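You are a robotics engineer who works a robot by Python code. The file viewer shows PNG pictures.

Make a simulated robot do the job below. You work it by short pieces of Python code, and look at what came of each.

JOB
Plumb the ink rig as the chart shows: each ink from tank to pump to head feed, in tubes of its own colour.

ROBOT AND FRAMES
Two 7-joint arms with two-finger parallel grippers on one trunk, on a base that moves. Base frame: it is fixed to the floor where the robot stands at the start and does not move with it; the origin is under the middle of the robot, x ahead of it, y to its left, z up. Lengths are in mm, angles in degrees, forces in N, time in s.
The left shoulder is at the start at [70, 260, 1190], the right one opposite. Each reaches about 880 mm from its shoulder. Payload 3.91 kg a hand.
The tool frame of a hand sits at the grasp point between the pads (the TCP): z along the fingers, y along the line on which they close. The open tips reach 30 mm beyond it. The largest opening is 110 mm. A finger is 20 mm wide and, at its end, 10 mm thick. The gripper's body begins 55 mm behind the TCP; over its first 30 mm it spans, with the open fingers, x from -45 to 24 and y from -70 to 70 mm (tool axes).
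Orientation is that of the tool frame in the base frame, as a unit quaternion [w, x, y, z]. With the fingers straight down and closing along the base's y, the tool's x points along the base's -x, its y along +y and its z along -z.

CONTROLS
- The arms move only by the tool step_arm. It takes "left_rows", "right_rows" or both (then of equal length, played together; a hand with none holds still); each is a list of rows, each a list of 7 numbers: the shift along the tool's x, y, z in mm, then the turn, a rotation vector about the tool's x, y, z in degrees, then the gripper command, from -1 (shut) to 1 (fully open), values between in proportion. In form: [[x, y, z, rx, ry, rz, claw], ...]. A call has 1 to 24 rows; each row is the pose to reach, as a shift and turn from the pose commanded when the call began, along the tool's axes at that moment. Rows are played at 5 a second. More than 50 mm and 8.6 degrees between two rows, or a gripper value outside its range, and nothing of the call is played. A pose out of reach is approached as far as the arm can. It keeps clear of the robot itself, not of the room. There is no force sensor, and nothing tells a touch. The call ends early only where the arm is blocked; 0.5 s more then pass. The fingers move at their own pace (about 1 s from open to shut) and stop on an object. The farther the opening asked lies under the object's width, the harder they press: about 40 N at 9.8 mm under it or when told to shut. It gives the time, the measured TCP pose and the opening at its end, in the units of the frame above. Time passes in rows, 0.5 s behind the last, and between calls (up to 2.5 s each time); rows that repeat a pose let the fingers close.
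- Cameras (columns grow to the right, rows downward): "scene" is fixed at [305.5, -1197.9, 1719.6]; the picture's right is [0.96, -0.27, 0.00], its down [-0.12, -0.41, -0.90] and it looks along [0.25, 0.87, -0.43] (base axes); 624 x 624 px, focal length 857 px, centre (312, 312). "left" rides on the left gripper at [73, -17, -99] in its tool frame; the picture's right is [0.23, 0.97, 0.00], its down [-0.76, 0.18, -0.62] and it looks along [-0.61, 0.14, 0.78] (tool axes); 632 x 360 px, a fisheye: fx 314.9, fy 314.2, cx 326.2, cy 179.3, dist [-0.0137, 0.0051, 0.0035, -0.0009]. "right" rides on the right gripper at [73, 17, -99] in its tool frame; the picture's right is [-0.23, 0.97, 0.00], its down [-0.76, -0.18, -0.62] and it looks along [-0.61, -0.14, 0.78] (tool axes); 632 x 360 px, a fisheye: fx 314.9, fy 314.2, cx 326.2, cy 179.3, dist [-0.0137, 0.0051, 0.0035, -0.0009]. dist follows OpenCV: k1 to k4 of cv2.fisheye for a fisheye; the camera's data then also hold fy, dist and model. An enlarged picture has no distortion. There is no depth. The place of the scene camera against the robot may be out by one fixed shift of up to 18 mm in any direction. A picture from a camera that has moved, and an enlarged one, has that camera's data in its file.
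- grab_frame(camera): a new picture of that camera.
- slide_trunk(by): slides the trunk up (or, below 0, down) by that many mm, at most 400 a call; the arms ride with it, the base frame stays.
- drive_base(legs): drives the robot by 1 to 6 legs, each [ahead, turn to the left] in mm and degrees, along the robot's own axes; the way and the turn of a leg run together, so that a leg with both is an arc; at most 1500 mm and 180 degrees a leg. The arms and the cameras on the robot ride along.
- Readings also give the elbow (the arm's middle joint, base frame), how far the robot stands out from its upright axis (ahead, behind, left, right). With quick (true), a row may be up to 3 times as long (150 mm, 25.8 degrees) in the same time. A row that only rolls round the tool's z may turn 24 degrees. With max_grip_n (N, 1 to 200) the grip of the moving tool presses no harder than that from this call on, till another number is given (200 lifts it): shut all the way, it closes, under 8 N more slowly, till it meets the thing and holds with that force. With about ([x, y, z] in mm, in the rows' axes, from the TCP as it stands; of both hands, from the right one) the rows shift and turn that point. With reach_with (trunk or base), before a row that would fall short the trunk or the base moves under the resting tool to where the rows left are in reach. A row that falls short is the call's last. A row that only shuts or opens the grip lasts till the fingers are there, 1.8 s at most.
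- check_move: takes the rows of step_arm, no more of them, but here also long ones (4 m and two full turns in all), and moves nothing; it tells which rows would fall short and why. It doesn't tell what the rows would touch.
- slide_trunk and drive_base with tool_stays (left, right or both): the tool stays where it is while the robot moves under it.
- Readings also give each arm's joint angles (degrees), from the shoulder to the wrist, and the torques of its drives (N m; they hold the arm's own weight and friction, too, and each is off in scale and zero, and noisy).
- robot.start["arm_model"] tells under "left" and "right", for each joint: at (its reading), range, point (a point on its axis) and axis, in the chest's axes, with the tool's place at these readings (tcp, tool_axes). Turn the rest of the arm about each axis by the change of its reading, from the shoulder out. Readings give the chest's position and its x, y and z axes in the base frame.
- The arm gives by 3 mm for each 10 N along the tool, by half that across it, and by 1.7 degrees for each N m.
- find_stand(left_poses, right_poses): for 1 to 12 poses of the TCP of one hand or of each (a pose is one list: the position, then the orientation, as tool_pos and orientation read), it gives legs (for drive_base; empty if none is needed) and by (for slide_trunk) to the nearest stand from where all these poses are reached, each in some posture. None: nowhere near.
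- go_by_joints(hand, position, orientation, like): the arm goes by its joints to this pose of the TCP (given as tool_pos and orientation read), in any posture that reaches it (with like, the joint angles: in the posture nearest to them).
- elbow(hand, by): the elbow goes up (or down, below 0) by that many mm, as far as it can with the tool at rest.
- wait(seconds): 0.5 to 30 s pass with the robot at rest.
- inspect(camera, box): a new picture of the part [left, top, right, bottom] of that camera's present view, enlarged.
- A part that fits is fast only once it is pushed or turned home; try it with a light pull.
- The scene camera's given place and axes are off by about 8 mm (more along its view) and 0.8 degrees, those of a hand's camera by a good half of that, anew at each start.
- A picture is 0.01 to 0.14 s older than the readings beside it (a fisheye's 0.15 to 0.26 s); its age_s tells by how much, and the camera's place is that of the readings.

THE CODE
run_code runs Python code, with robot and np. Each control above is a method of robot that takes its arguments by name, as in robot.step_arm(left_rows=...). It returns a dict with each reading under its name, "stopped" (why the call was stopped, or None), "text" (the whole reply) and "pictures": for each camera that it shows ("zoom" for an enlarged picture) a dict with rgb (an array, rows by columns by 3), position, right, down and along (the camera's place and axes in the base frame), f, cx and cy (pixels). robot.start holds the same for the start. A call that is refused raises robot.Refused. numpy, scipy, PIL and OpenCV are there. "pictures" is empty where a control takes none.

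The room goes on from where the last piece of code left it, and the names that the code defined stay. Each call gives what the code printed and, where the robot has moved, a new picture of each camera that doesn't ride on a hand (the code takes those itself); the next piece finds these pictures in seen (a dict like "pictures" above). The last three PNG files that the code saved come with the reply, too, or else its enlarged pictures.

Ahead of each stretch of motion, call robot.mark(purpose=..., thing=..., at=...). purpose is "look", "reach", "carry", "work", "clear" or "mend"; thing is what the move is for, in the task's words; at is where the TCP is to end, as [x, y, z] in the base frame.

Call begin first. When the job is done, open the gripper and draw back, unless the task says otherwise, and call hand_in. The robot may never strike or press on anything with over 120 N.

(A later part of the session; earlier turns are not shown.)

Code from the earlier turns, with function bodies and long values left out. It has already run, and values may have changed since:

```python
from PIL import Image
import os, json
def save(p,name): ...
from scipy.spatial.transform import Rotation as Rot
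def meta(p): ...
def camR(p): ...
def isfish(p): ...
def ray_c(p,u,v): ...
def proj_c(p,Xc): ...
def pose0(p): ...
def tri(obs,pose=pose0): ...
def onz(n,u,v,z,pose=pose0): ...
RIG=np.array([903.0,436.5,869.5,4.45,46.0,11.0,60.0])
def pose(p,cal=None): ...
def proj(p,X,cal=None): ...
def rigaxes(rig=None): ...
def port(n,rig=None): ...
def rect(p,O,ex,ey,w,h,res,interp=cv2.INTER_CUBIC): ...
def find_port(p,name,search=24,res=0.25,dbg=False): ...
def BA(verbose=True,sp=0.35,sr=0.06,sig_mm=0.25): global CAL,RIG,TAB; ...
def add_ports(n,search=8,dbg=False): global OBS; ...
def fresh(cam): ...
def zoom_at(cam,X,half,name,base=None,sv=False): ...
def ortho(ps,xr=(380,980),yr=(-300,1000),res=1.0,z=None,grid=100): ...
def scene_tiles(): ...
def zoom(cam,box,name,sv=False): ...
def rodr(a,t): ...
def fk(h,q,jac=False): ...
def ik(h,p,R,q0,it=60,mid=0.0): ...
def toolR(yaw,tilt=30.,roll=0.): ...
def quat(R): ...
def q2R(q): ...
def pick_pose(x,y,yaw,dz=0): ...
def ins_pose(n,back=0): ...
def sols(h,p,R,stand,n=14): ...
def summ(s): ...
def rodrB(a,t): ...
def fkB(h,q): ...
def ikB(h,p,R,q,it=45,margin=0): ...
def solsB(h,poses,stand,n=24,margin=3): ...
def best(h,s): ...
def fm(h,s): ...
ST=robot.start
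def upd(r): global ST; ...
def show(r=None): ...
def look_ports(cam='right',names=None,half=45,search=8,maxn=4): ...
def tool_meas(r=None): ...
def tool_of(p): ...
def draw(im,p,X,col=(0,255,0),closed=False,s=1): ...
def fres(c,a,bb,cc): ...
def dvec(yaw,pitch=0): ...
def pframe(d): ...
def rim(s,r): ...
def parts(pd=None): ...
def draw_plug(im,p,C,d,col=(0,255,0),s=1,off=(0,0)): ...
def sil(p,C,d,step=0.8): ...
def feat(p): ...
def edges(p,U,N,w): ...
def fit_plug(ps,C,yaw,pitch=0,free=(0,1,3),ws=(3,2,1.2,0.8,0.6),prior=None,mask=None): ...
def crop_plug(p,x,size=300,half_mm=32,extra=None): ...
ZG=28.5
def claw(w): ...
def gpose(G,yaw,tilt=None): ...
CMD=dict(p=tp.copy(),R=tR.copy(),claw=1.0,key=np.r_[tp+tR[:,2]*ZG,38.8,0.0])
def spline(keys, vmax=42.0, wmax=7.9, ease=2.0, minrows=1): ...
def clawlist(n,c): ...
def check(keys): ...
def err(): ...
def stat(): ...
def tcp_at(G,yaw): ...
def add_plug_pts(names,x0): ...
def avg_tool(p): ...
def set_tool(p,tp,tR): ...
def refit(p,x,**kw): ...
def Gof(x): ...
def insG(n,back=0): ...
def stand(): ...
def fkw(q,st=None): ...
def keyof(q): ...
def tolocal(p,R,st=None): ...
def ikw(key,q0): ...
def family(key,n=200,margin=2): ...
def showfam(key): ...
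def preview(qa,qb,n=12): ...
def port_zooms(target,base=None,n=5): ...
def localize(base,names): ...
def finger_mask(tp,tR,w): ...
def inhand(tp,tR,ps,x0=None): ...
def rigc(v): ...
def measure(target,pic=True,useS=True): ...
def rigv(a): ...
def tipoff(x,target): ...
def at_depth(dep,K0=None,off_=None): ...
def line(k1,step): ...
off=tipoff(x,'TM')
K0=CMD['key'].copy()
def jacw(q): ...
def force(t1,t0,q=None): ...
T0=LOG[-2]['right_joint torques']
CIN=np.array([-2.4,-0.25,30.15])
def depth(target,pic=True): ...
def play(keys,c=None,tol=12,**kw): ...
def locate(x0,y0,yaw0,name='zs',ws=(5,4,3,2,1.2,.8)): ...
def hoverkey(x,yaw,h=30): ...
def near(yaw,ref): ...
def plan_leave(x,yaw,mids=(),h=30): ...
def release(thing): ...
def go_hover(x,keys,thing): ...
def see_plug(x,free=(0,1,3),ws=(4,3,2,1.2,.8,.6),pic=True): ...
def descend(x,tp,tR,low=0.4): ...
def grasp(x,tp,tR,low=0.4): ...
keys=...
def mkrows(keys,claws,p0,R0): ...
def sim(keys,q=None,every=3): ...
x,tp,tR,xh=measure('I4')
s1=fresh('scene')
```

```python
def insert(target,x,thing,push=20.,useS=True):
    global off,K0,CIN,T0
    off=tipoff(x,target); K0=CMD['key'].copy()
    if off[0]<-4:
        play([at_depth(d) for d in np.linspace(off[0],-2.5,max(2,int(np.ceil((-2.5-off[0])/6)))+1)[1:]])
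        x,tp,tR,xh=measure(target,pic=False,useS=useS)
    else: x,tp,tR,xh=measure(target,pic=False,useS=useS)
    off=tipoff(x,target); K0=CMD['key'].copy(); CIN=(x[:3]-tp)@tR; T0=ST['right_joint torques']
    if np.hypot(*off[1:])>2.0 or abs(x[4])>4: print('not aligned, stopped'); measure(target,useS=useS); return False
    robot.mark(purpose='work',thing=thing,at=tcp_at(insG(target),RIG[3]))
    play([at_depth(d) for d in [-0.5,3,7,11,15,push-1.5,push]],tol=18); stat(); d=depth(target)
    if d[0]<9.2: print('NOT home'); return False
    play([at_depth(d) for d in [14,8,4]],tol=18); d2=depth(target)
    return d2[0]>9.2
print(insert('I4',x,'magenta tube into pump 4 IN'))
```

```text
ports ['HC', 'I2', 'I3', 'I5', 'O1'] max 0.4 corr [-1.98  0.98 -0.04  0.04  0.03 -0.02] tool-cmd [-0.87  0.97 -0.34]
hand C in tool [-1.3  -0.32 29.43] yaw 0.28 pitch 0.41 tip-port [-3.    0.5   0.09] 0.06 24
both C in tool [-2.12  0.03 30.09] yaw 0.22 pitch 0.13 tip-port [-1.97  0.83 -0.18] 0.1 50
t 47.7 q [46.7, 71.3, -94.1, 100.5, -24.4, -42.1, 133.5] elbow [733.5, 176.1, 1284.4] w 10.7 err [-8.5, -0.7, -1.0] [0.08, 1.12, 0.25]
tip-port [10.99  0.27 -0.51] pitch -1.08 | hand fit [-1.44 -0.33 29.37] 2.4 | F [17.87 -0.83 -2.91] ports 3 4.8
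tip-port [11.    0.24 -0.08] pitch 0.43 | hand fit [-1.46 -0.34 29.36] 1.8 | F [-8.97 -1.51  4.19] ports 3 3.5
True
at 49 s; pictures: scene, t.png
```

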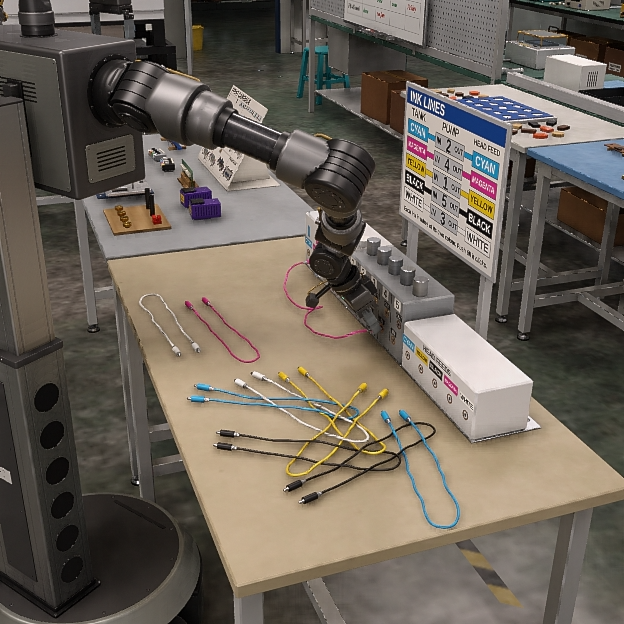

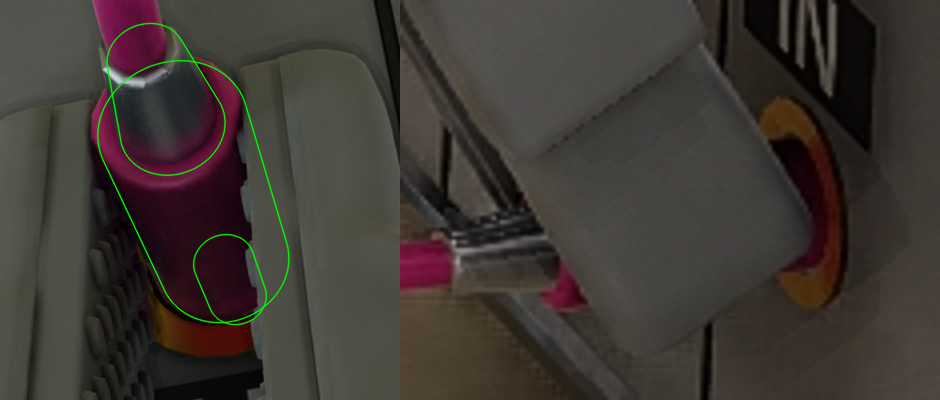

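```python
for n in ['TC','TY','TK','TW','I1','I2','I3','I5','O1','O2','O3']:
    for bk in [24,-10]:
        s=family(np.r_[insG(n,bk),RIG[3],30],n=150,margin=0); J=np.array([t[0] for t in s])
        pick=[s[i] for i in np.unique(np.abs(J[:,2][None]-np.arange(-147,30,24)[:,None]).argmin(1))]
        print(n,bk,' '.join('(%d,%d,%d,%d)'%(q[2],q[4],q[5],q[6]) for q,e in pick))
```

```text
TC 24 (-146,-47,-6,-161) (-134,-52,-13,-171) (-102,-56,-36,164) (-74,-51,-57,140) (-51,-19,-74,96) (-28,46,-62,19) (-2,56,-43,-6) (-1,56,-42,-7)
TC -10 (-146,-45,-1,-169) (-112,-52,-23,163) (-97,-51,-34,151) (-74,-45,-51,132) (-51,-20,-68,95) (-27,35,-61,28) (-1,49,-42,0) (13,52,-32,-10)
TY 24 (-146,-44,-23,-155) (-123,-55,-35,-171) (-96,-62,-49,171) (-76,-64,-60,157) (-49,-52,-75,127) (-27,59,-70,0) (-4,63,-54,-25) (10,61,-45,-36)
TY -10 (-146,-41,-20,-161) (-132,-48,-27,-171) (-99,-57,-43,166) (-74,-57,-57,147) (-51,-47,-70,122) (-26,43,-72,15) (-3,57,-55,-18) (18,56,-42,-37)
TK 24 (-146,-42,-31,-157) (-123,-54,-40,-171) (-95,-62,-52,171) (-73,-65,-61,158) (-50,-61,-72,137) (-27,57,-74,1) (-2,64,-59,-30) (16,60,-48,-45)
TK -10 (-147,-39,-27,-163) (-134,-45,-32,-171) (-97,-56,-47,165) (-75,-58,-57,150) (-51,-54,-68,129) (-26,26,-77,32) (0,58,-59,-25) (20,56,-47,-43)
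TW 24 (-146,-40,-38,-162) (-130,-47,-43,-171) (-98,-58,-53,170) (-72,-62,-61,156) (-51,-62,-69,140) (-26,-38,-78,99) (-4,62,-66,-26) (20,58,-54,-50)
TW -10 (-146,-36,-33,-168) (-114,-49,-43,171) (-100,-52,-48,164) (-74,-56,-57,148) (-50,-55,-65,131) (-26,-38,-74,97) (-5,52,-69,-14) (20,55,-55,-45)
I1 24 (-146,-36,-42,-168) (-110,-49,-51,170) (-100,-52,-53,166) (-75,-56,-59,153) (-51,-58,-66,138) (-27,-50,-73,113) (-3,54,-71,-18) (21,56,-59,-49)
I1 -10 (-124,-41,-43,171) (-123,-42,-43,171) (-98,-48,-49,158) (-76,-51,-55,147) (-52,-53,-61,132) (-26,-46,-70,107) (-2,38,-73,-2) (21,53,-61,-44)
I2 24 (-134,-34,-48,171) (-122,-37,-50,166) (-99,-42,-54,155) (-76,-46,-57,146) (-48,-49,-62,132) (-29,-49,-66,118) (0,-22,-75,64) (24,48,-66,-44)
I2 -10 (-142,-28,-41,171) (-122,-35,-45,161) (-100,-40,-48,151) (-75,-44,-53,141) (-52,-46,-57,129) (-27,-47,-63,111) (-3,-34,-71,78) (19,40,-69,-28)
I3 24 (-145,-20,-48,162) (-122,-26,-50,152) (-99,-31,-51,144) (-76,-34,-53,136) (-50,-38,-56,127) (-25,-41,-60,114) (0,-41,-66,88) (21,-13,-73,30)
I3 -10 (-145,-20,-42,161) (-121,-26,-44,150) (-98,-31,-46,141) (-74,-35,-49,134) (-51,-39,-52,125) (-27,-42,-56,112) (-1,-42,-63,88) (20,-19,-72,36)
I5 24 (-146,-2,-40,136) (-121,-7,-40,130) (-98,-10,-40,126) (-74,-13,-41,123) (-52,-17,-41,119) (-25,-23,-43,111) (-3,-31,-46,100) (18,-43,-52,81)
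I5 -10 (-146,-5,-35,139) (-123,-10,-35,132) (-98,-14,-36,127) (-75,-18,-37,123) (-50,-22,-38,118) (-25,-27,-40,110) (-4,-35,-44,98) (23,-46,-54,72)
O1 24 (-146,-40,-44,-168) (-139,-44,-45,-171) (-94,-63,-54,171) (-71,-71,-58,164) (-48,-79,-64,157) (-22,82,-85,-25) (-2,-3,-85,44) (20,79,-64,-73)
O1 -10 (-118,-49,-45,171) (-97,-56,-49,164) (-76,-63,-53,157) (-51,-69,-60,147) (-31,-74,-66,138) (-2,-73,-78,111) (18,75,-67,-64)
O2 24 (-133,-40,-49,172) (-126,-42,-50,169) (-98,-51,-53,161) (-76,-57,-56,156) (-44,-66,-60,146) (-27,-72,-64,140) (0,64,-82,-30) (21,-39,-83,56)
O2 -10 (-145,-32,-42,171) (-117,-42,-46,161) (-99,-47,-48,155) (-73,-54,-52,148) (-51,-59,-55,141) (-27,-66,-61,131) (-2,-72,-70,114) (20,-43,-81,60)
O3 24 (-146,-24,-48,160) (-122,-32,-49,153) (-99,-38,-51,148) (-74,-43,-52,143) (-49,-49,-54,138) (-28,-55,-57,132) (-2,-66,-62,119) (24,62,-81,-55)
O3 -10 (-146,-24,-42,158) (-122,-32,-44,150) (-99,-37,-46,145) (-75,-42,-47,140) (-53,-47,-50,135) (-27,-54,-54,126) (-5,-62,-59,115) (24,-70,-72,87)
at 49 s; pictures: none, as the robot has not moved
```

```python
CMD['key'][3]+=360
x,p=locate(704,308,105)
def plan_carry(target,mids=(),lift=45,Y=None,vmax=32,dl=None,pre=(95,0,25,10)):
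    k0=CMD['key']; Y=RIG[3] if Y is None else Y; sg=np.sign(k0[3]-Y); dl=np.zeros(3) if dl is None else dl
    k1=k0.copy(); k1[2]+=lift; k1[3]-=sg*min(5,abs(k0[3]-Y)*0.1); nxt=np.array(mids[0][:3]) if len(mids) else insG(target,95); v=nxt-k0[:3]; v[2]=0; k1[:3]+=v/np.linalg.norm(v)*10
    last=np.array(mids[-1][:3]) if len(mids) else k0[:3]; side=np.clip(rigc(last-port(target))[1]*0.08,-14,14)
    return spline([k0,k1,*mids,[*(insG(target,pre[0])+rigv([0,side+pre[1],pre[2]])-dl),Y+sg*min(pre[3],abs(k0[3]-Y)*0.2),30],[*(insG(target,50)-dl),Y,30],[*(insG(target,24)-dl),Y,30]],vmax=vmax)
keys=plan_leave(x,near(x[3],CMD['key'][3]),[[780,345,925,50,30]]); print(len(keys),check(keys))
release('magenta tube in pump 4 IN')
go_hover(x,keys,'yellow tube, first plug')
x,tp,tR=see_plug(x)
zoom_at('scene',port('I4')-[30,0,0],52,'side',sv=True)
```

```text
plug [703.9 307.7 826.4 105.    0. ] 0.12 94
17 every row is in reach
t 53.5 q [28.9, 86.5, -98.6, 98.9, -6.6, 14.9, 29.1] elbow [680.1, 101.6, 1339.6] w 26.6 err [0.7, -1.7, 0.2] [-0.26, 0.13, 0.1]
plug [703.62 307.28 826.4  105.64   0.  ] 0.06 95 | free [703.86 305.84 827.5  105.51  -1.17] 0.06 | in tool [ 6.17  1.27 61.93] tool-cmd [ 1.35 -1.96  1.69] ports 6 0.3 [ 1.26 -0.26  0.87]
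at 54 s; pictures: scene, t.png, side.png
```

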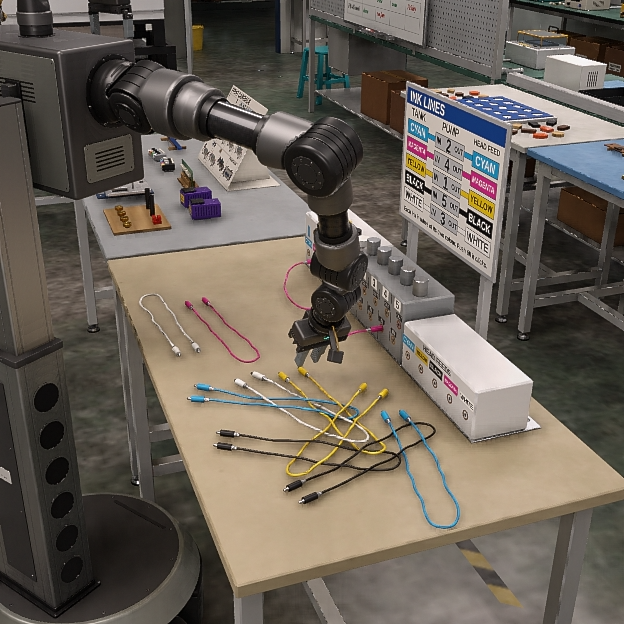

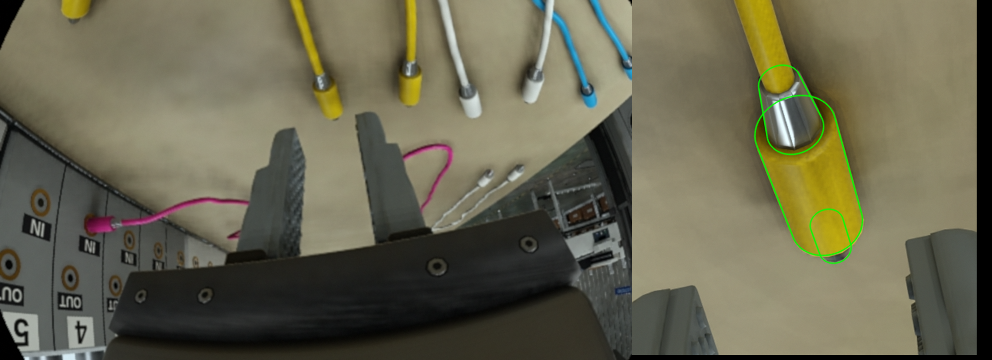

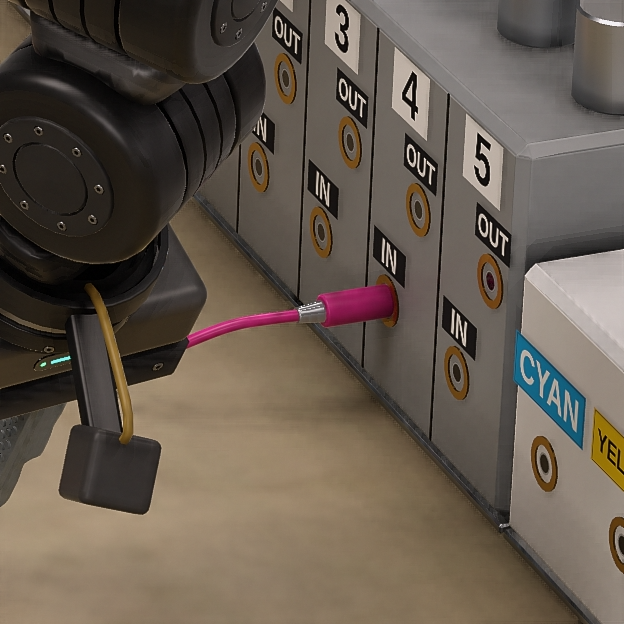

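```python
ok,x=grasp(x,tp,tR); print(ok)
keys=plan_carry('I1',[[715,430,895,70,30]]); print(len(keys),check(keys)); 
print(check(np.vstack([keys,[*insG('I1',-12),RIG[3],30]]))); sim(np.vstack([keys,[*insG('I1',-12),RIG[3],30]]),every=2)
```

```text
t 54.6 q [26.9, 81.5, -99.0, 94.6, -4.1, 14.6, 28.9] elbow [687.9, 116.4, 1309.8] w 26.5 err [-0.8, -1.5, 1.8] [0.02, -0.02, -0.17]
plug [703.63 306.73 826.4  105.32   0.  ] 0.06 97 | free [703.72 306.06 826.79 105.14  -0.76] 0.05 | in tool [ 0.06 -1.63 28.6 ] tool-cmd [-0.58 -1.43  1.93] ports 2 0.3 [-0.07  0.27 -0.05]
axial -1.5 lateral -1.6 height -0.1
width 10.9
True
17 every row is in reach
every row is in reach
0 [702.7 308.2 832.5 105.1] [ 27  82 -99  96  -4  14  29] True
2 [704.7 330.7 877.8  96.5] [ 29  88 -97 107  -4   6  38] True
4 [710.  392.1 892.   81. ] [ 30  86 -95 117  -2 -11  53] True
6 [717.7 442.6 895.   65.3] [ 32  80 -93 122  -1 -29  68] True
8 [729.  480.5 894.5  49.6] [ 34  73 -91 124  -4 -45  84] True
10 [745.5 513.3 893.4  33.9] [ 39  65 -89 123 -19 -59 110] True
12 [770.4 541.2 891.1  18.3] [ 45  54 -83 117 -56 -65 153] True
14 [815.7 559.  866.2   5.2] [ 46  47 -80 102 -62 -63 164] True
16 [847.2 562.1 865.3   5. ] [ 48  47 -81  98 -56 -59 156] True
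17 [883.1 565.3 865.3   5. ] [ 50  47 -81  92 -51 -54 149] True
at 56 s; pictures: scene, 324_zoom.png, 325_zoom.png
```

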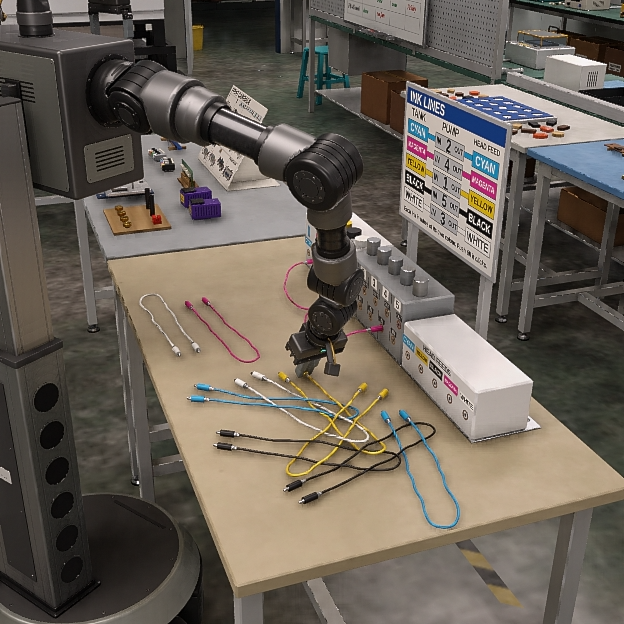

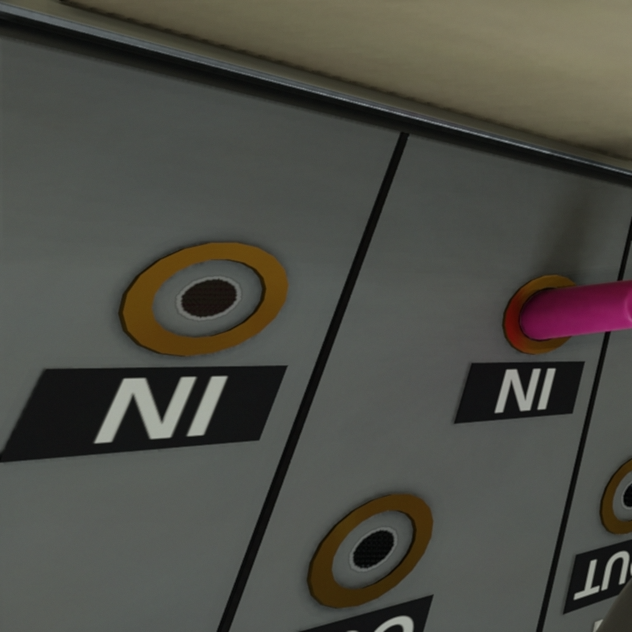

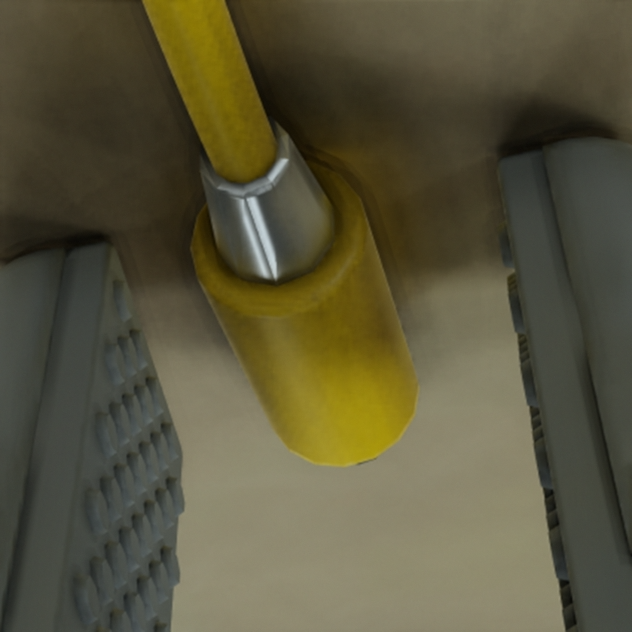

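```python
def Gof(x): return x[:3]-dvec(x[3],x[4])*2.0+[0,0,0.3]
def overview(name='map.png',yr=(-250,950),xr=(400,960)):
    s=fresh('scene'); im=ortho([s]+scene_tiles(),xr=xr,yr=yr); Image.fromarray(im).save(name)
def carry(keys,target,thing,useS=True):
    robot.mark(purpose='carry',thing=thing,at=tcp_at(insG(target),RIG[3])); play(keys); stat()
    if ST['right_width']<9: print('LOST'); return None
    return measure(target,useS=useS)[0]
x=carry(keys,'I1','yellow tube to pump 1 IN'); overview()
```

```text
t 59.7 q [45.6, 47.9, -77.5, 98.4, -56.1, -59.6, 154.6] elbow [751.0, 305.7, 1201.8] w 10.9 err [1.2, -2.9, 1.3] [0.29, -0.29, 0.17]
ports ['I2', 'I3', 'TK', 'TW', 'TY'] max 0.3 corr [-1.49  0.48 -0.8   0.    0.05  0.  ] tool-cmd [-0.33 -1.86  1.2 ]
hand C in tool [-0.93 -0.11 29.78] yaw 0.19 pitch -0.49 tip-port [-14.44  -1.7    0.44] 0.13 26
both C in tool [-0.24 -0.33 29.07] yaw 0.27 pitch -0.31 tip-port [-15.39  -1.89   0.78] 0.09 61
at 60 s; pictures: scene, t.png, map.png
```

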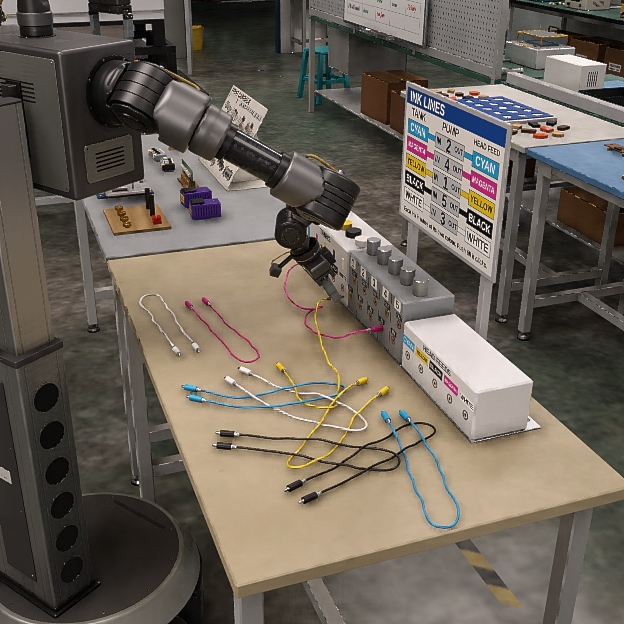

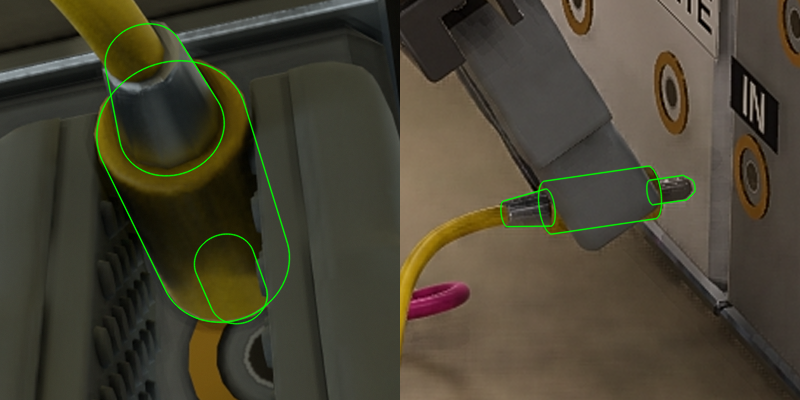

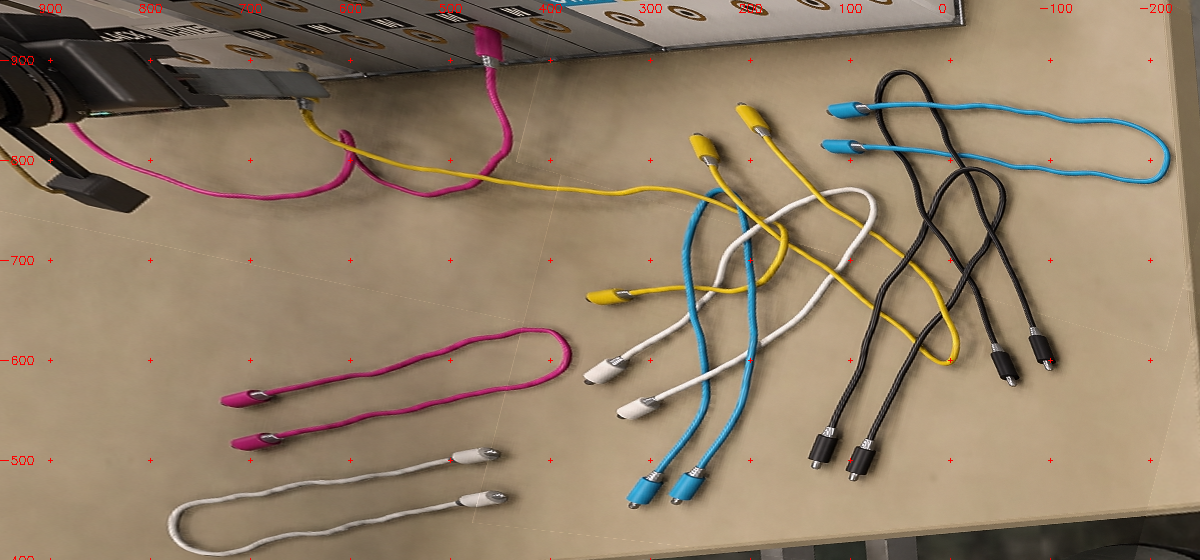

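```python
def insert(target,x,thing,push=20.,useS=True,pull=5.):
    global off,K0,CIN,T0,XL
    off=tipoff(x,target); K0=CMD['key'].copy(); CIN=(x[:3]-LASTT[0])@LASTT[1]; dIN=dvec(x[3],x[4])@LASTT[1]
    if off[0]<-4:
        n=max(2,int(np.ceil((-2.5-off[0])/6))); play([at_depth(d) for d in np.linspace(off[0],-2.5,n+1)[1:]])
    base,names=port_zooms(target); tp,tR,dx,ks,mx=localize(base,names); d=tR@dIN
    x=np.r_[tp+tR@CIN,np.degrees(np.arctan2(d[1],d[0])),np.degrees(np.arcsin(d[2]))]; XL=x; LASTT[:]=[tp,tR]
    off=tipoff(x,target); K0=CMD['key'].copy(); T0=ST['right_joint torques']; print('at mouth',np.round(off,2).tolist(),'pitch %.1f'%x[4],ks,round(mx,1))
    if np.hypot(*off[1:])>2.0 or abs(x[4])>4 or len(ks)<2: print('not aligned, stopped'); measure(target,useS=useS); return False
    robot.mark(purpose='work',thing=thing,at=tcp_at(insG(target),RIG[3]))
    play([at_depth(d) for d in [-0.5,3,7,11,15,push-1.5,push]],tol=18); stat(); d=depth(target)
    if d[0]<9.0: print('NOT home'); return False
    play([at_depth(d) for d in [14,8.5,pull]],tol=18); d2=depth(target)
    return d2[0]>max(9.0,d[0]-0.6)
_measure=measure; LASTT=[None,None]
def measure(target,pic=True,useS=True):
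    r=_measure(target,pic,useS); LASTT[:]=[r[1],r[2]]; return r
x=measure('I1',pic=False)[0]
print(insert('I1',x,'yellow tube into pump 1 IN'))
zoom_at('scene',[700,230,826],60,'heap',sv=True)
```

```text
ports ['I2', 'I3', 'TK', 'TW', 'TY'] max 0.3 corr [-1.49  0.48 -0.8   0.    0.05  0.  ] tool-cmd [-0.33 -1.86  1.2 ]
hand C in tool [-0.96 -0.08 29.79] yaw 0.18 pitch -0.48 tip-port [-14.41  -1.68   0.45] 0.12 26
both C in tool [-0.26 -0.32 29.09] yaw 0.27 pitch -0.29 tip-port [-15.36  -1.88   0.77] 0.09 62
at mouth [-3.28, 2.43, 0.28] pitch -0.3 ['I2', 'I3', 'TK', 'TW', 'TY'] 0.4
not aligned, stopped
ports ['I2', 'I3', 'TK', 'TW', 'TY'] max 0.3 corr [-1.24  1.06 -0.22  0.07  0.03  0.03] tool-cmd [-1.31  0.49  1.5 ]
hand C in tool [-0.84 -0.28 29.84] yaw 0.19 pitch -0.1 tip-port [-2.41  2.44  0.02] 0.08 26
both C in tool [-0.49 -0.33 29.37] yaw 0.26 pitch -0.22 tip-port [-2.95  2.42  0.2 ] 0.11 63
False
at 61 s; pictures: scene, t.png, heap.png
```

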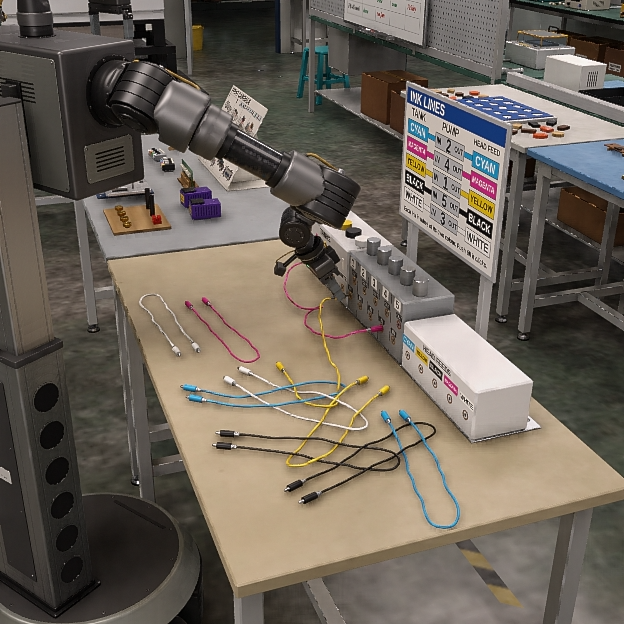

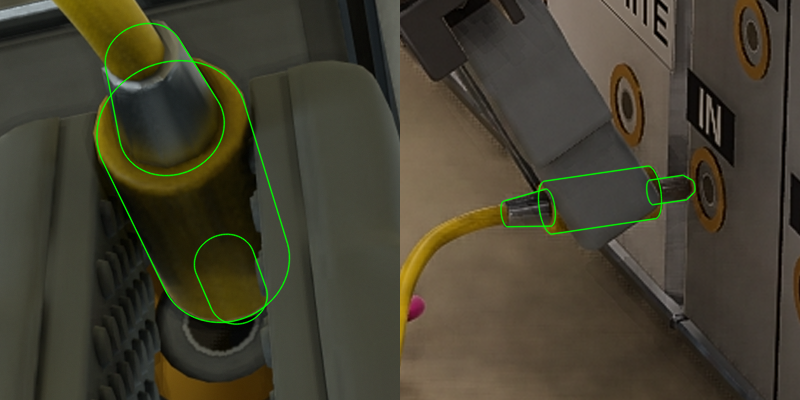

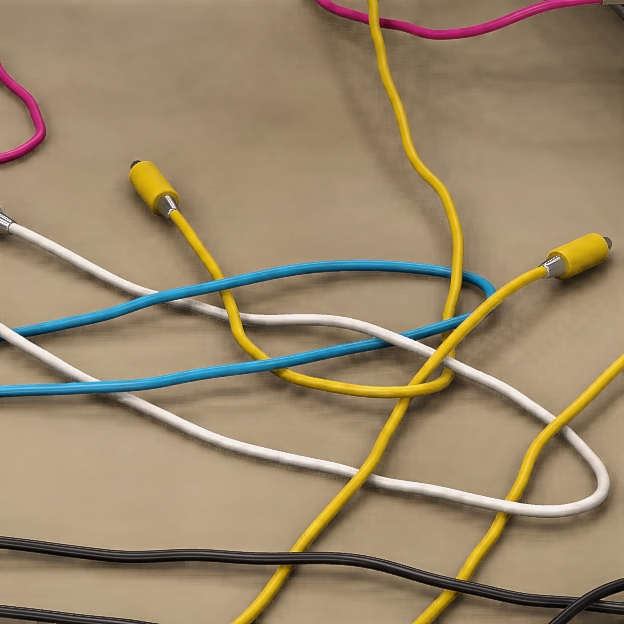

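```python
def insert(target,x,thing,push=20.,useS=True,pull=5.):
    global off,K0,CIN,T0,XL
    off=tipoff(x,target); K0=CMD['key'].copy(); CIN=(x[:3]-LASTT[0])@LASTT[1]; dIN=dvec(x[3],x[4])@LASTT[1]
    for it in range(4):
        if off[0]<-5:
            off[1:]*=0.8; n=max(2,int(np.ceil((-3-off[0])/6))); play([at_depth(d) for d in np.linspace(off[0],-3,n+1)[1:]])
        elif np.hypot(*off[1:])>1.3:
            off[1:]*=0.75; play([at_depth(min(off[0]+0.8,-1.5))])
        else: break
        base,names=port_zooms(target); tp,tR,dx,ks,mx=localize(base,names); d=tR@dIN
        x=np.r_[tp+tR@CIN,np.degrees(np.arctan2(d[1],d[0])),np.degrees(np.arcsin(d[2]))]; XL=x; LASTT[:]=[tp,tR]
        off=tipoff(x,target); K0=CMD['key'].copy(); print('at mouth',np.round(off,2).tolist(),'pitch %.1f'%x[4],ks,round(mx,1))
        if len(ks)<2: print('too few ports seen'); return False
    T0=ST['right_joint torques']
    if np.hypot(*off[1:])>1.5 or abs(x[4])>4: print('not aligned, stopped'); measure(target,useS=useS); return False
    robot.mark(purpose='work',thing=thing,at=tcp_at(insG(target),RIG[3])); off[1:]*=0.7
    play([at_depth(d) for d in [0,3,7,11,15,push-1.5,push]],tol=18); stat(); d=depth(target)
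    if d[0]<9.0: print('NOT home'); return False
    play([at_depth(d) for d in [14,8.5,pull]],tol=18); d2=depth(target)
    return d2[0]>max(9.0,d[0]-0.6)
x=measure('I1',pic=False)[0]
print(insert('I1',x,'yellow tube into pump 1 IN'))
```

```text
ports ['I2', 'I3', 'TK', 'TW', 'TY'] max 0.3 corr [-1.24  1.06 -0.22  0.07  0.03  0.03] tool-cmd [-1.31  0.49  1.5 ]
hand C in tool [-0.56 -0.4  29.64] yaw 0.21 pitch 0.17 tip-port [-2.75  2.33  0.15] 0.03 28
both C in tool [-0.5  -0.33 29.37] yaw 0.26 pitch -0.22 tip-port [-2.94  2.42  0.2 ] 0.1 63
at mouth [-1.69, 1.27, -0.14] pitch -0.2 ['I2', 'I3', 'TK', 'TW', 'TY'] 0.3
t 63.1 q [47.2, 47.4, -76.7, 92.3, -53.7, -54.6, 148.9] elbow [754.8, 311.2, 1204.4] w 10.9 err [-9.2, -0.9, 0.7] [0.01, 0.9, 0.11]
tip-port [10.55  0.04 -0.3 ] pitch -0.91 | hand fit [-0.68 -0.43 29.46] 2.3 | F [17.92  1.82 -3.22] ports 3 0.4
tip-port [10.44 -0.02 -0.12] pitch 0.37 | hand fit [-0.79 -0.43 29.52] 2.8 | F [-7.87 -0.45 -0.7 ] ports 3 0.3
True
at 64 s; pictures: scene, t.png
```

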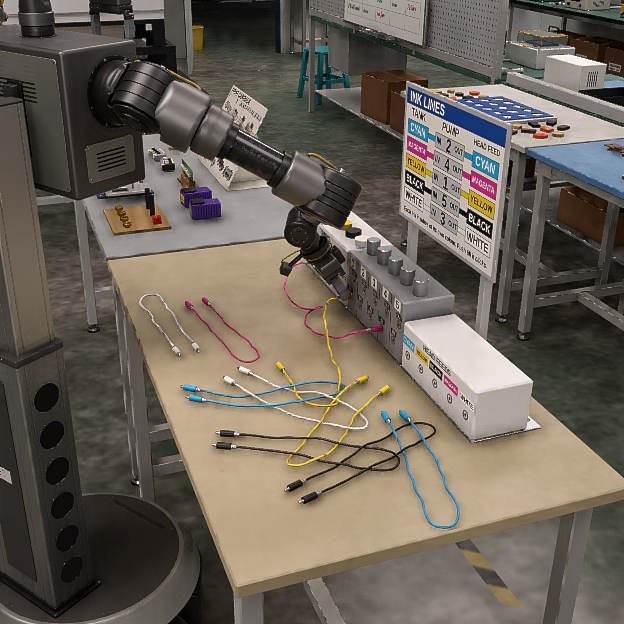

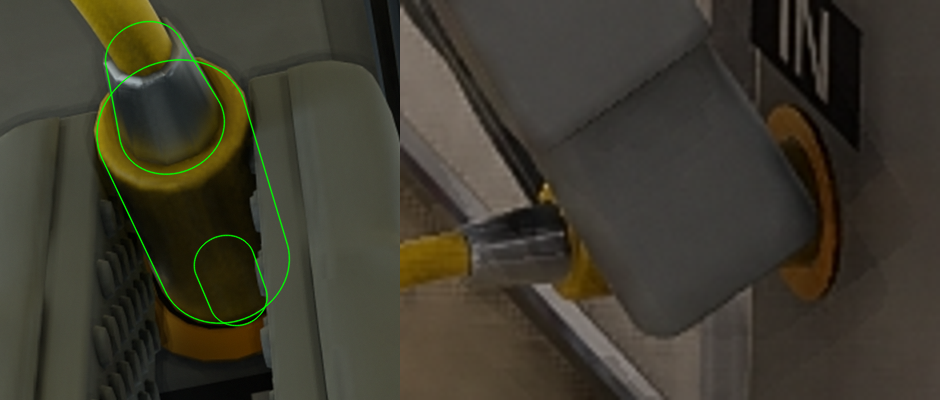

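```python
x,p=locate(663,338,97)
keys=plan_leave(x,near(x[3],CMD['key'][3]),[[745,465,930,50,30]]); print(len(keys),check(keys))
release('yellow tube in pump 1 IN')
go_hover(x,keys,'yellow tube, second plug')
x,tp,tR=see_plug(x)
```

```text
plug [662.4 339.9 826.4  96.9   0. ] 0.13 95
16 every row is in reach
t 68.6 q [10.3, 85.7, -85.2, 109.1, 1.4, 1.9, 34.7] elbow [676.4, 97.4, 1330.9] w 26.9 err [-1.8, -1.6, 1.2] [0.04, 0.3, 0.1]
plug [662.53 339.11 826.4   97.03   0.  ] 0.07 95 | free [662.52 337.09 827.91  96.6   -2.34] 0.02 | in tool [ 7.03 -2.01 61.22] tool-cmd [-1.59 -1.28  1.5 ] ports 5 5.0 [ 0.4   0.49 -0.12]
at 69 s; pictures: scene, t.png
```

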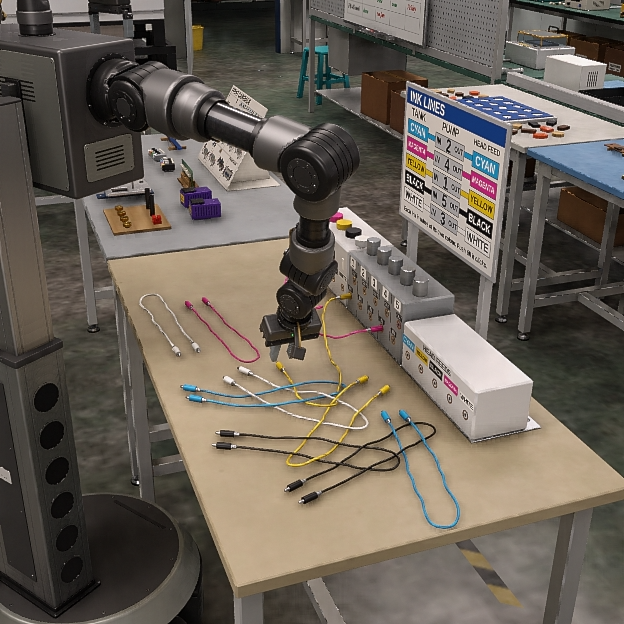

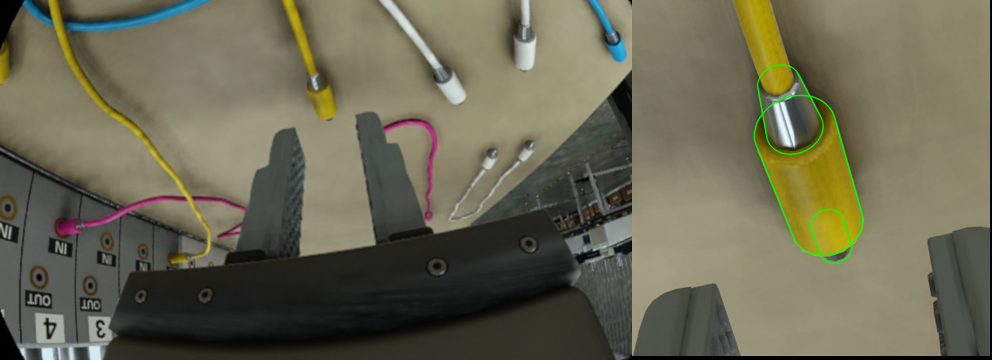

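```python
def grasp(x,tp,tR,low=0.4):
    descend(x,tp,tR,low); xx,tp,tR=see_plug(x,ws=(2.5,1.8,1.2,.8,.6),pic=True); c=(xx[:3]-tp)@tR; e=xx[:3]-dvec(xx[3])*2.0-(tp+tR[:,2]*ZG)
    ax=e@dvec(xx[3]); print('axial %.1f lateral %.1f height %.1f'%(ax,c[1],e[2]))
    if not -2.2<ax<2.8 or abs(c[1])>3.5 or e[2]<-1.3:
        print('NOT closed'); return False,xx
    play([CMD['key']],-1.0); print('width',ST['right_width'])
    return 9.5<ST['right_width']<12.5,xx
def fullcheck(keys,target): return check(np.vstack([keys,[*insG(target,-14),keys[-1][3],30]]))
ok,x=grasp(x,tp,tR); print(ok)
keys=plan_carry('TY',[[675,480,900,75,30],[710,640,905,38,30]],vmax=30); c=fullcheck(keys,'TY'); print(len(keys),c); sim(np.vstack([keys,[*insG('TY',-12),RIG[3],30]]),every=3)
if ok and c.startswith('every'):
    x=carry(keys,'TY','yellow tube to yellow tank'); overview()
```

```text
t 69.8 q [10.1, 80.6, -84.8, 104.0, 1.2, 1.9, 34.3] elbow [674.9, 106.3, 1299.5] w 26.9 err [-0.2, 1.7, 2.2] [-0.04, -0.04, -0.32]
plug [661.97 339.56 826.4   96.79   0.  ] 0.09 96 | free [662.01 337.46 827.61  96.44  -2.01] 0.03 | in tool [-0.2   2.17 28.61] tool-cmd [-0.37  1.24  1.64] ports 0 0 [0. 0. 0.]
axial -1.8 lateral 2.2 height 0.0
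width 11.1
True
20 every row is in reach
0 [664.5 338.7 832.1  96.4] [ 10  82 -85 105   1   1  35] True
3 [667.6 385.9 887.   86.1] [ 12  85 -82 120   1 -13  46] True
6 [674.3 472.9 899.6  76.1] [ 19  77 -77 126  -9 -31  60] True
9 [687.5 559.  903.5  58.7] [ 28  62 -75 127 -23 -53  87] True
12 [710.7 641.8 905.   37.5] [ 41  41 -73 117 -69 -67 144] True
15 [754.7 713.3 893.   17.5] [ 50  25 -75  94 -83 -66 171] True
18 [825.1 729.9 865.3   5. ] [ 53  22 -77  75 -66 -61 160] True
20 [868.3 733.5 865.3   5. ] [ 56  23 -79  68 -58 -55 151] True
t 75.0 q [49.2, 22.6, -68.8, 74.2, -63.4, -64.2, 151.0] elbow [722.8, 463.5, 1162.1] w 11.2 err [0.4, -0.2, -0.5] [0.21, 0.07, 0.39]
ports ['I2', 'I3', 'O2', 'O3', 'TC', 'TK', 'TW'] max 0.4 corr [-1.03  1.02  0.15  0.    0.02  0.02] tool-cmd [-0.96  0.64  0.15]
hand C in tool [-0.69 -0.38 29.58] yaw 0.41 pitch 0.11 tip-port [-15.28   0.71  -0.42] 0.04 28
both C in tool [-1.11  0.37 28.72] yaw 0.43 pitch -1.0 tip-port [-15.36   1.47   0.1 ] 0.13 57
at 76 s; pictures: scene, t.png, map.png
```

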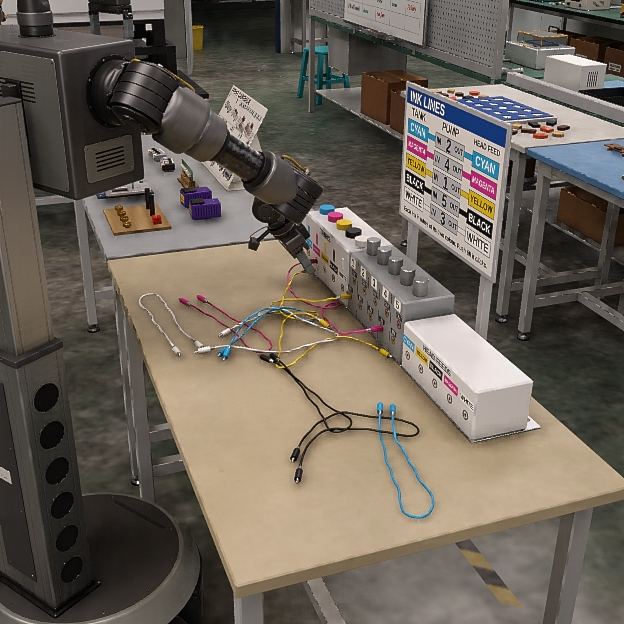

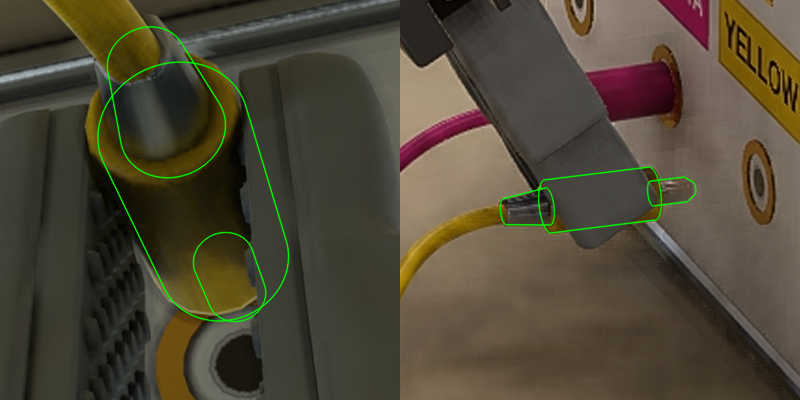

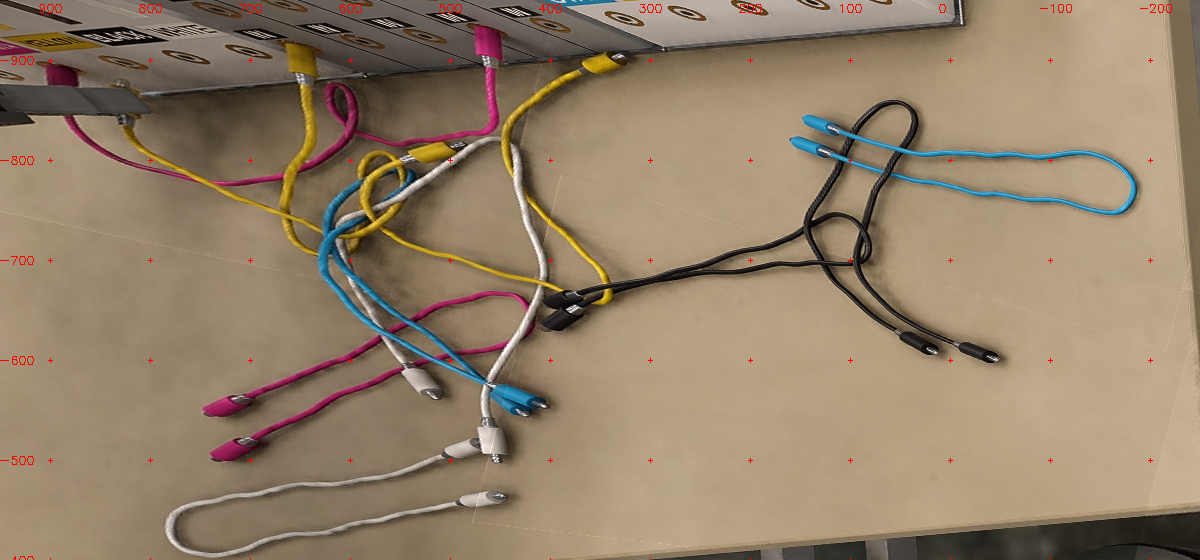

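```python
x=measure('TY',useS=False)[0]; os.replace('t.png','t0.png')
print(insert('TY',x,'yellow tube into yellow tank',useS=False))
zoom_at('scene',[700,520,830],75,'heap',sv=True)
```

```text
ports ['I2', 'I3', 'O2', 'O3', 'TC', 'TK', 'TW'] max 0.5 corr [-1.13  0.9   0.21  0.04  0.02  0.24] tool-cmd [-0.91  0.69  0.16]
hand C in tool [-0.69 -0.38 29.57] yaw 0.39 pitch 0.06 tip-port [-15.25   0.75  -0.42] 0.04 28
both C in tool [-0.69 -0.38 29.57] yaw 0.39 pitch 0.06 tip-port [-15.25   0.75  -0.42] 0.04 28
at mouth [-2.85, -1.18, 0.26] pitch -0.1 ['I2', 'I3', 'I5', 'O2', 'O3', 'O4', 'TC', 'TK', 'TW'] 0.4
t 78.3 q [51.3, 22.6, -69.6, 68.6, -59.1, -59.7, 145.1] elbow [726.8, 469.4, 1173.6] w 11.2 err [-9.5, -1.5, 0.5] [-0.17, 0.78, -0.06]
tip-port [10.42  0.01 -0.12] pitch -0.79 | hand fit [-0.75 -0.39 29.61] 0.7 | F [17.22  4.51 -3.06] ports 3 0.4
tip-port [10.42 -0.13  0.01] pitch 0.25 | hand fit [-0.78 -0.37 29.56] 0.9 | F [-7.26  0.76  0.35] ports 3 0.3
True
at 79 s; pictures: scene, t0.png, t.png, heap.png
```

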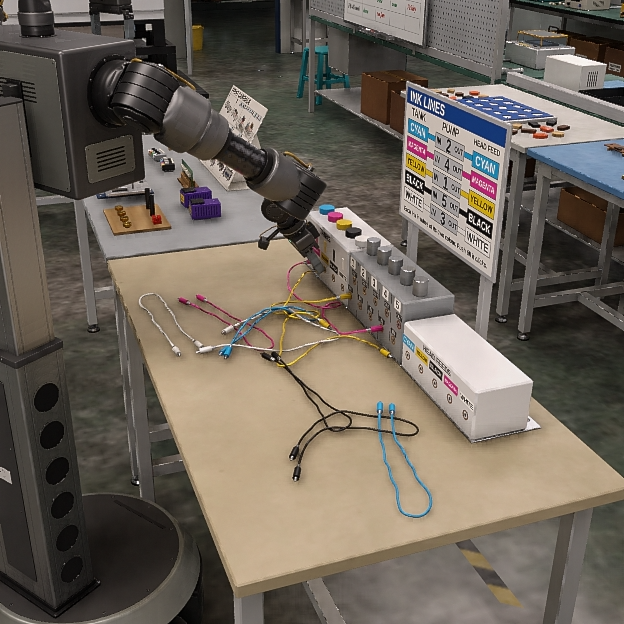

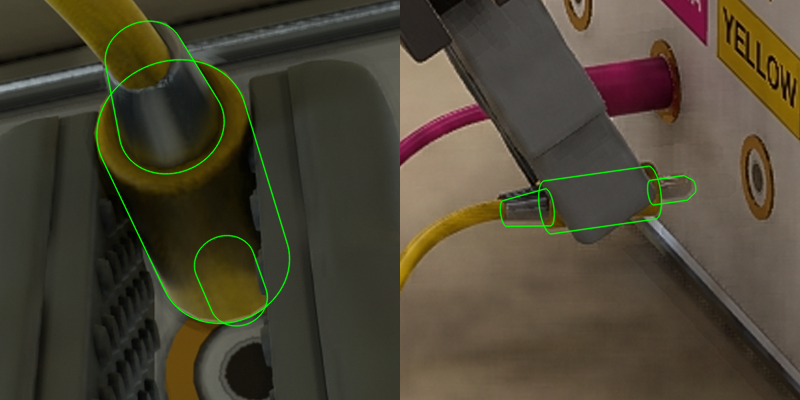

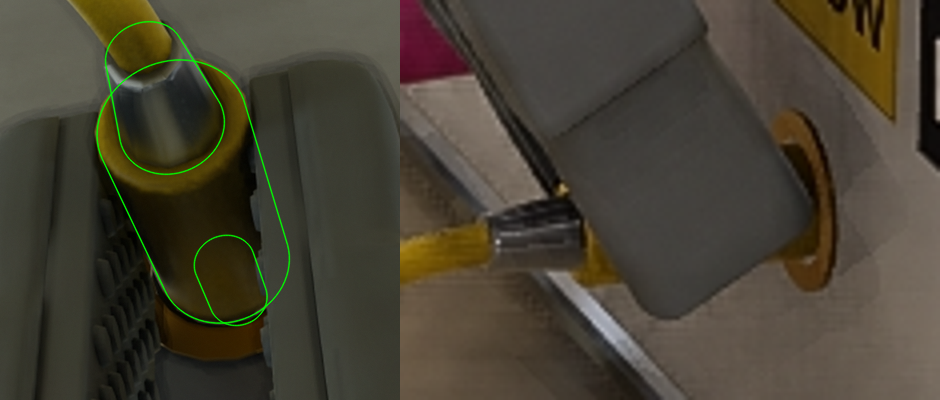

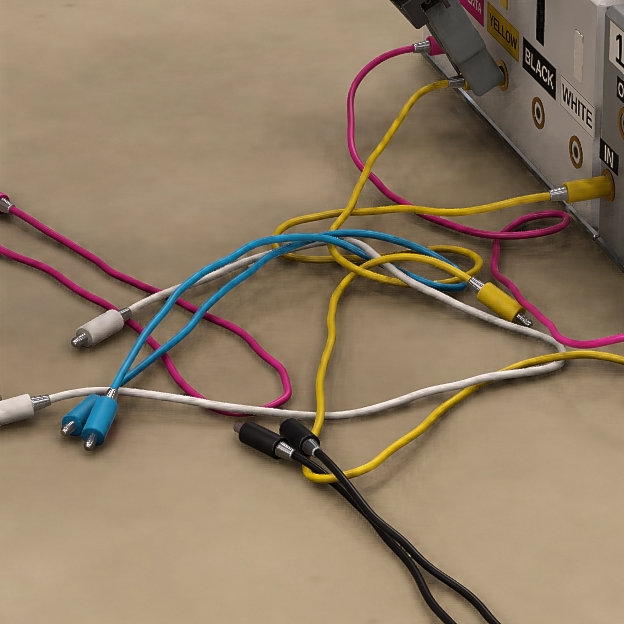

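```python
def big(p,name,s=1.6,box=None):
    im=Image.fromarray(np.asarray(p['rgb']).astype(np.uint8)); 
    if box: im=im.crop(box)
    im.resize((int(im.width*s),int(im.height*s)),Image.BICUBIC).save(name)
big(zoom('scene',[255,275,359,379],'ha'),'t0.png',2.4,(60,80,560,420))
big(zoom('scene',[185,300,289,404],'hb'),'t1.png',2.0,(0,100,624,450))
big(zoom('scene',[300,360,430,490],'hc'),'t2.png',1.6,(0,130,624,500))
```

```text
at 79 s; pictures: t0.png, t1.png, t2.png
```

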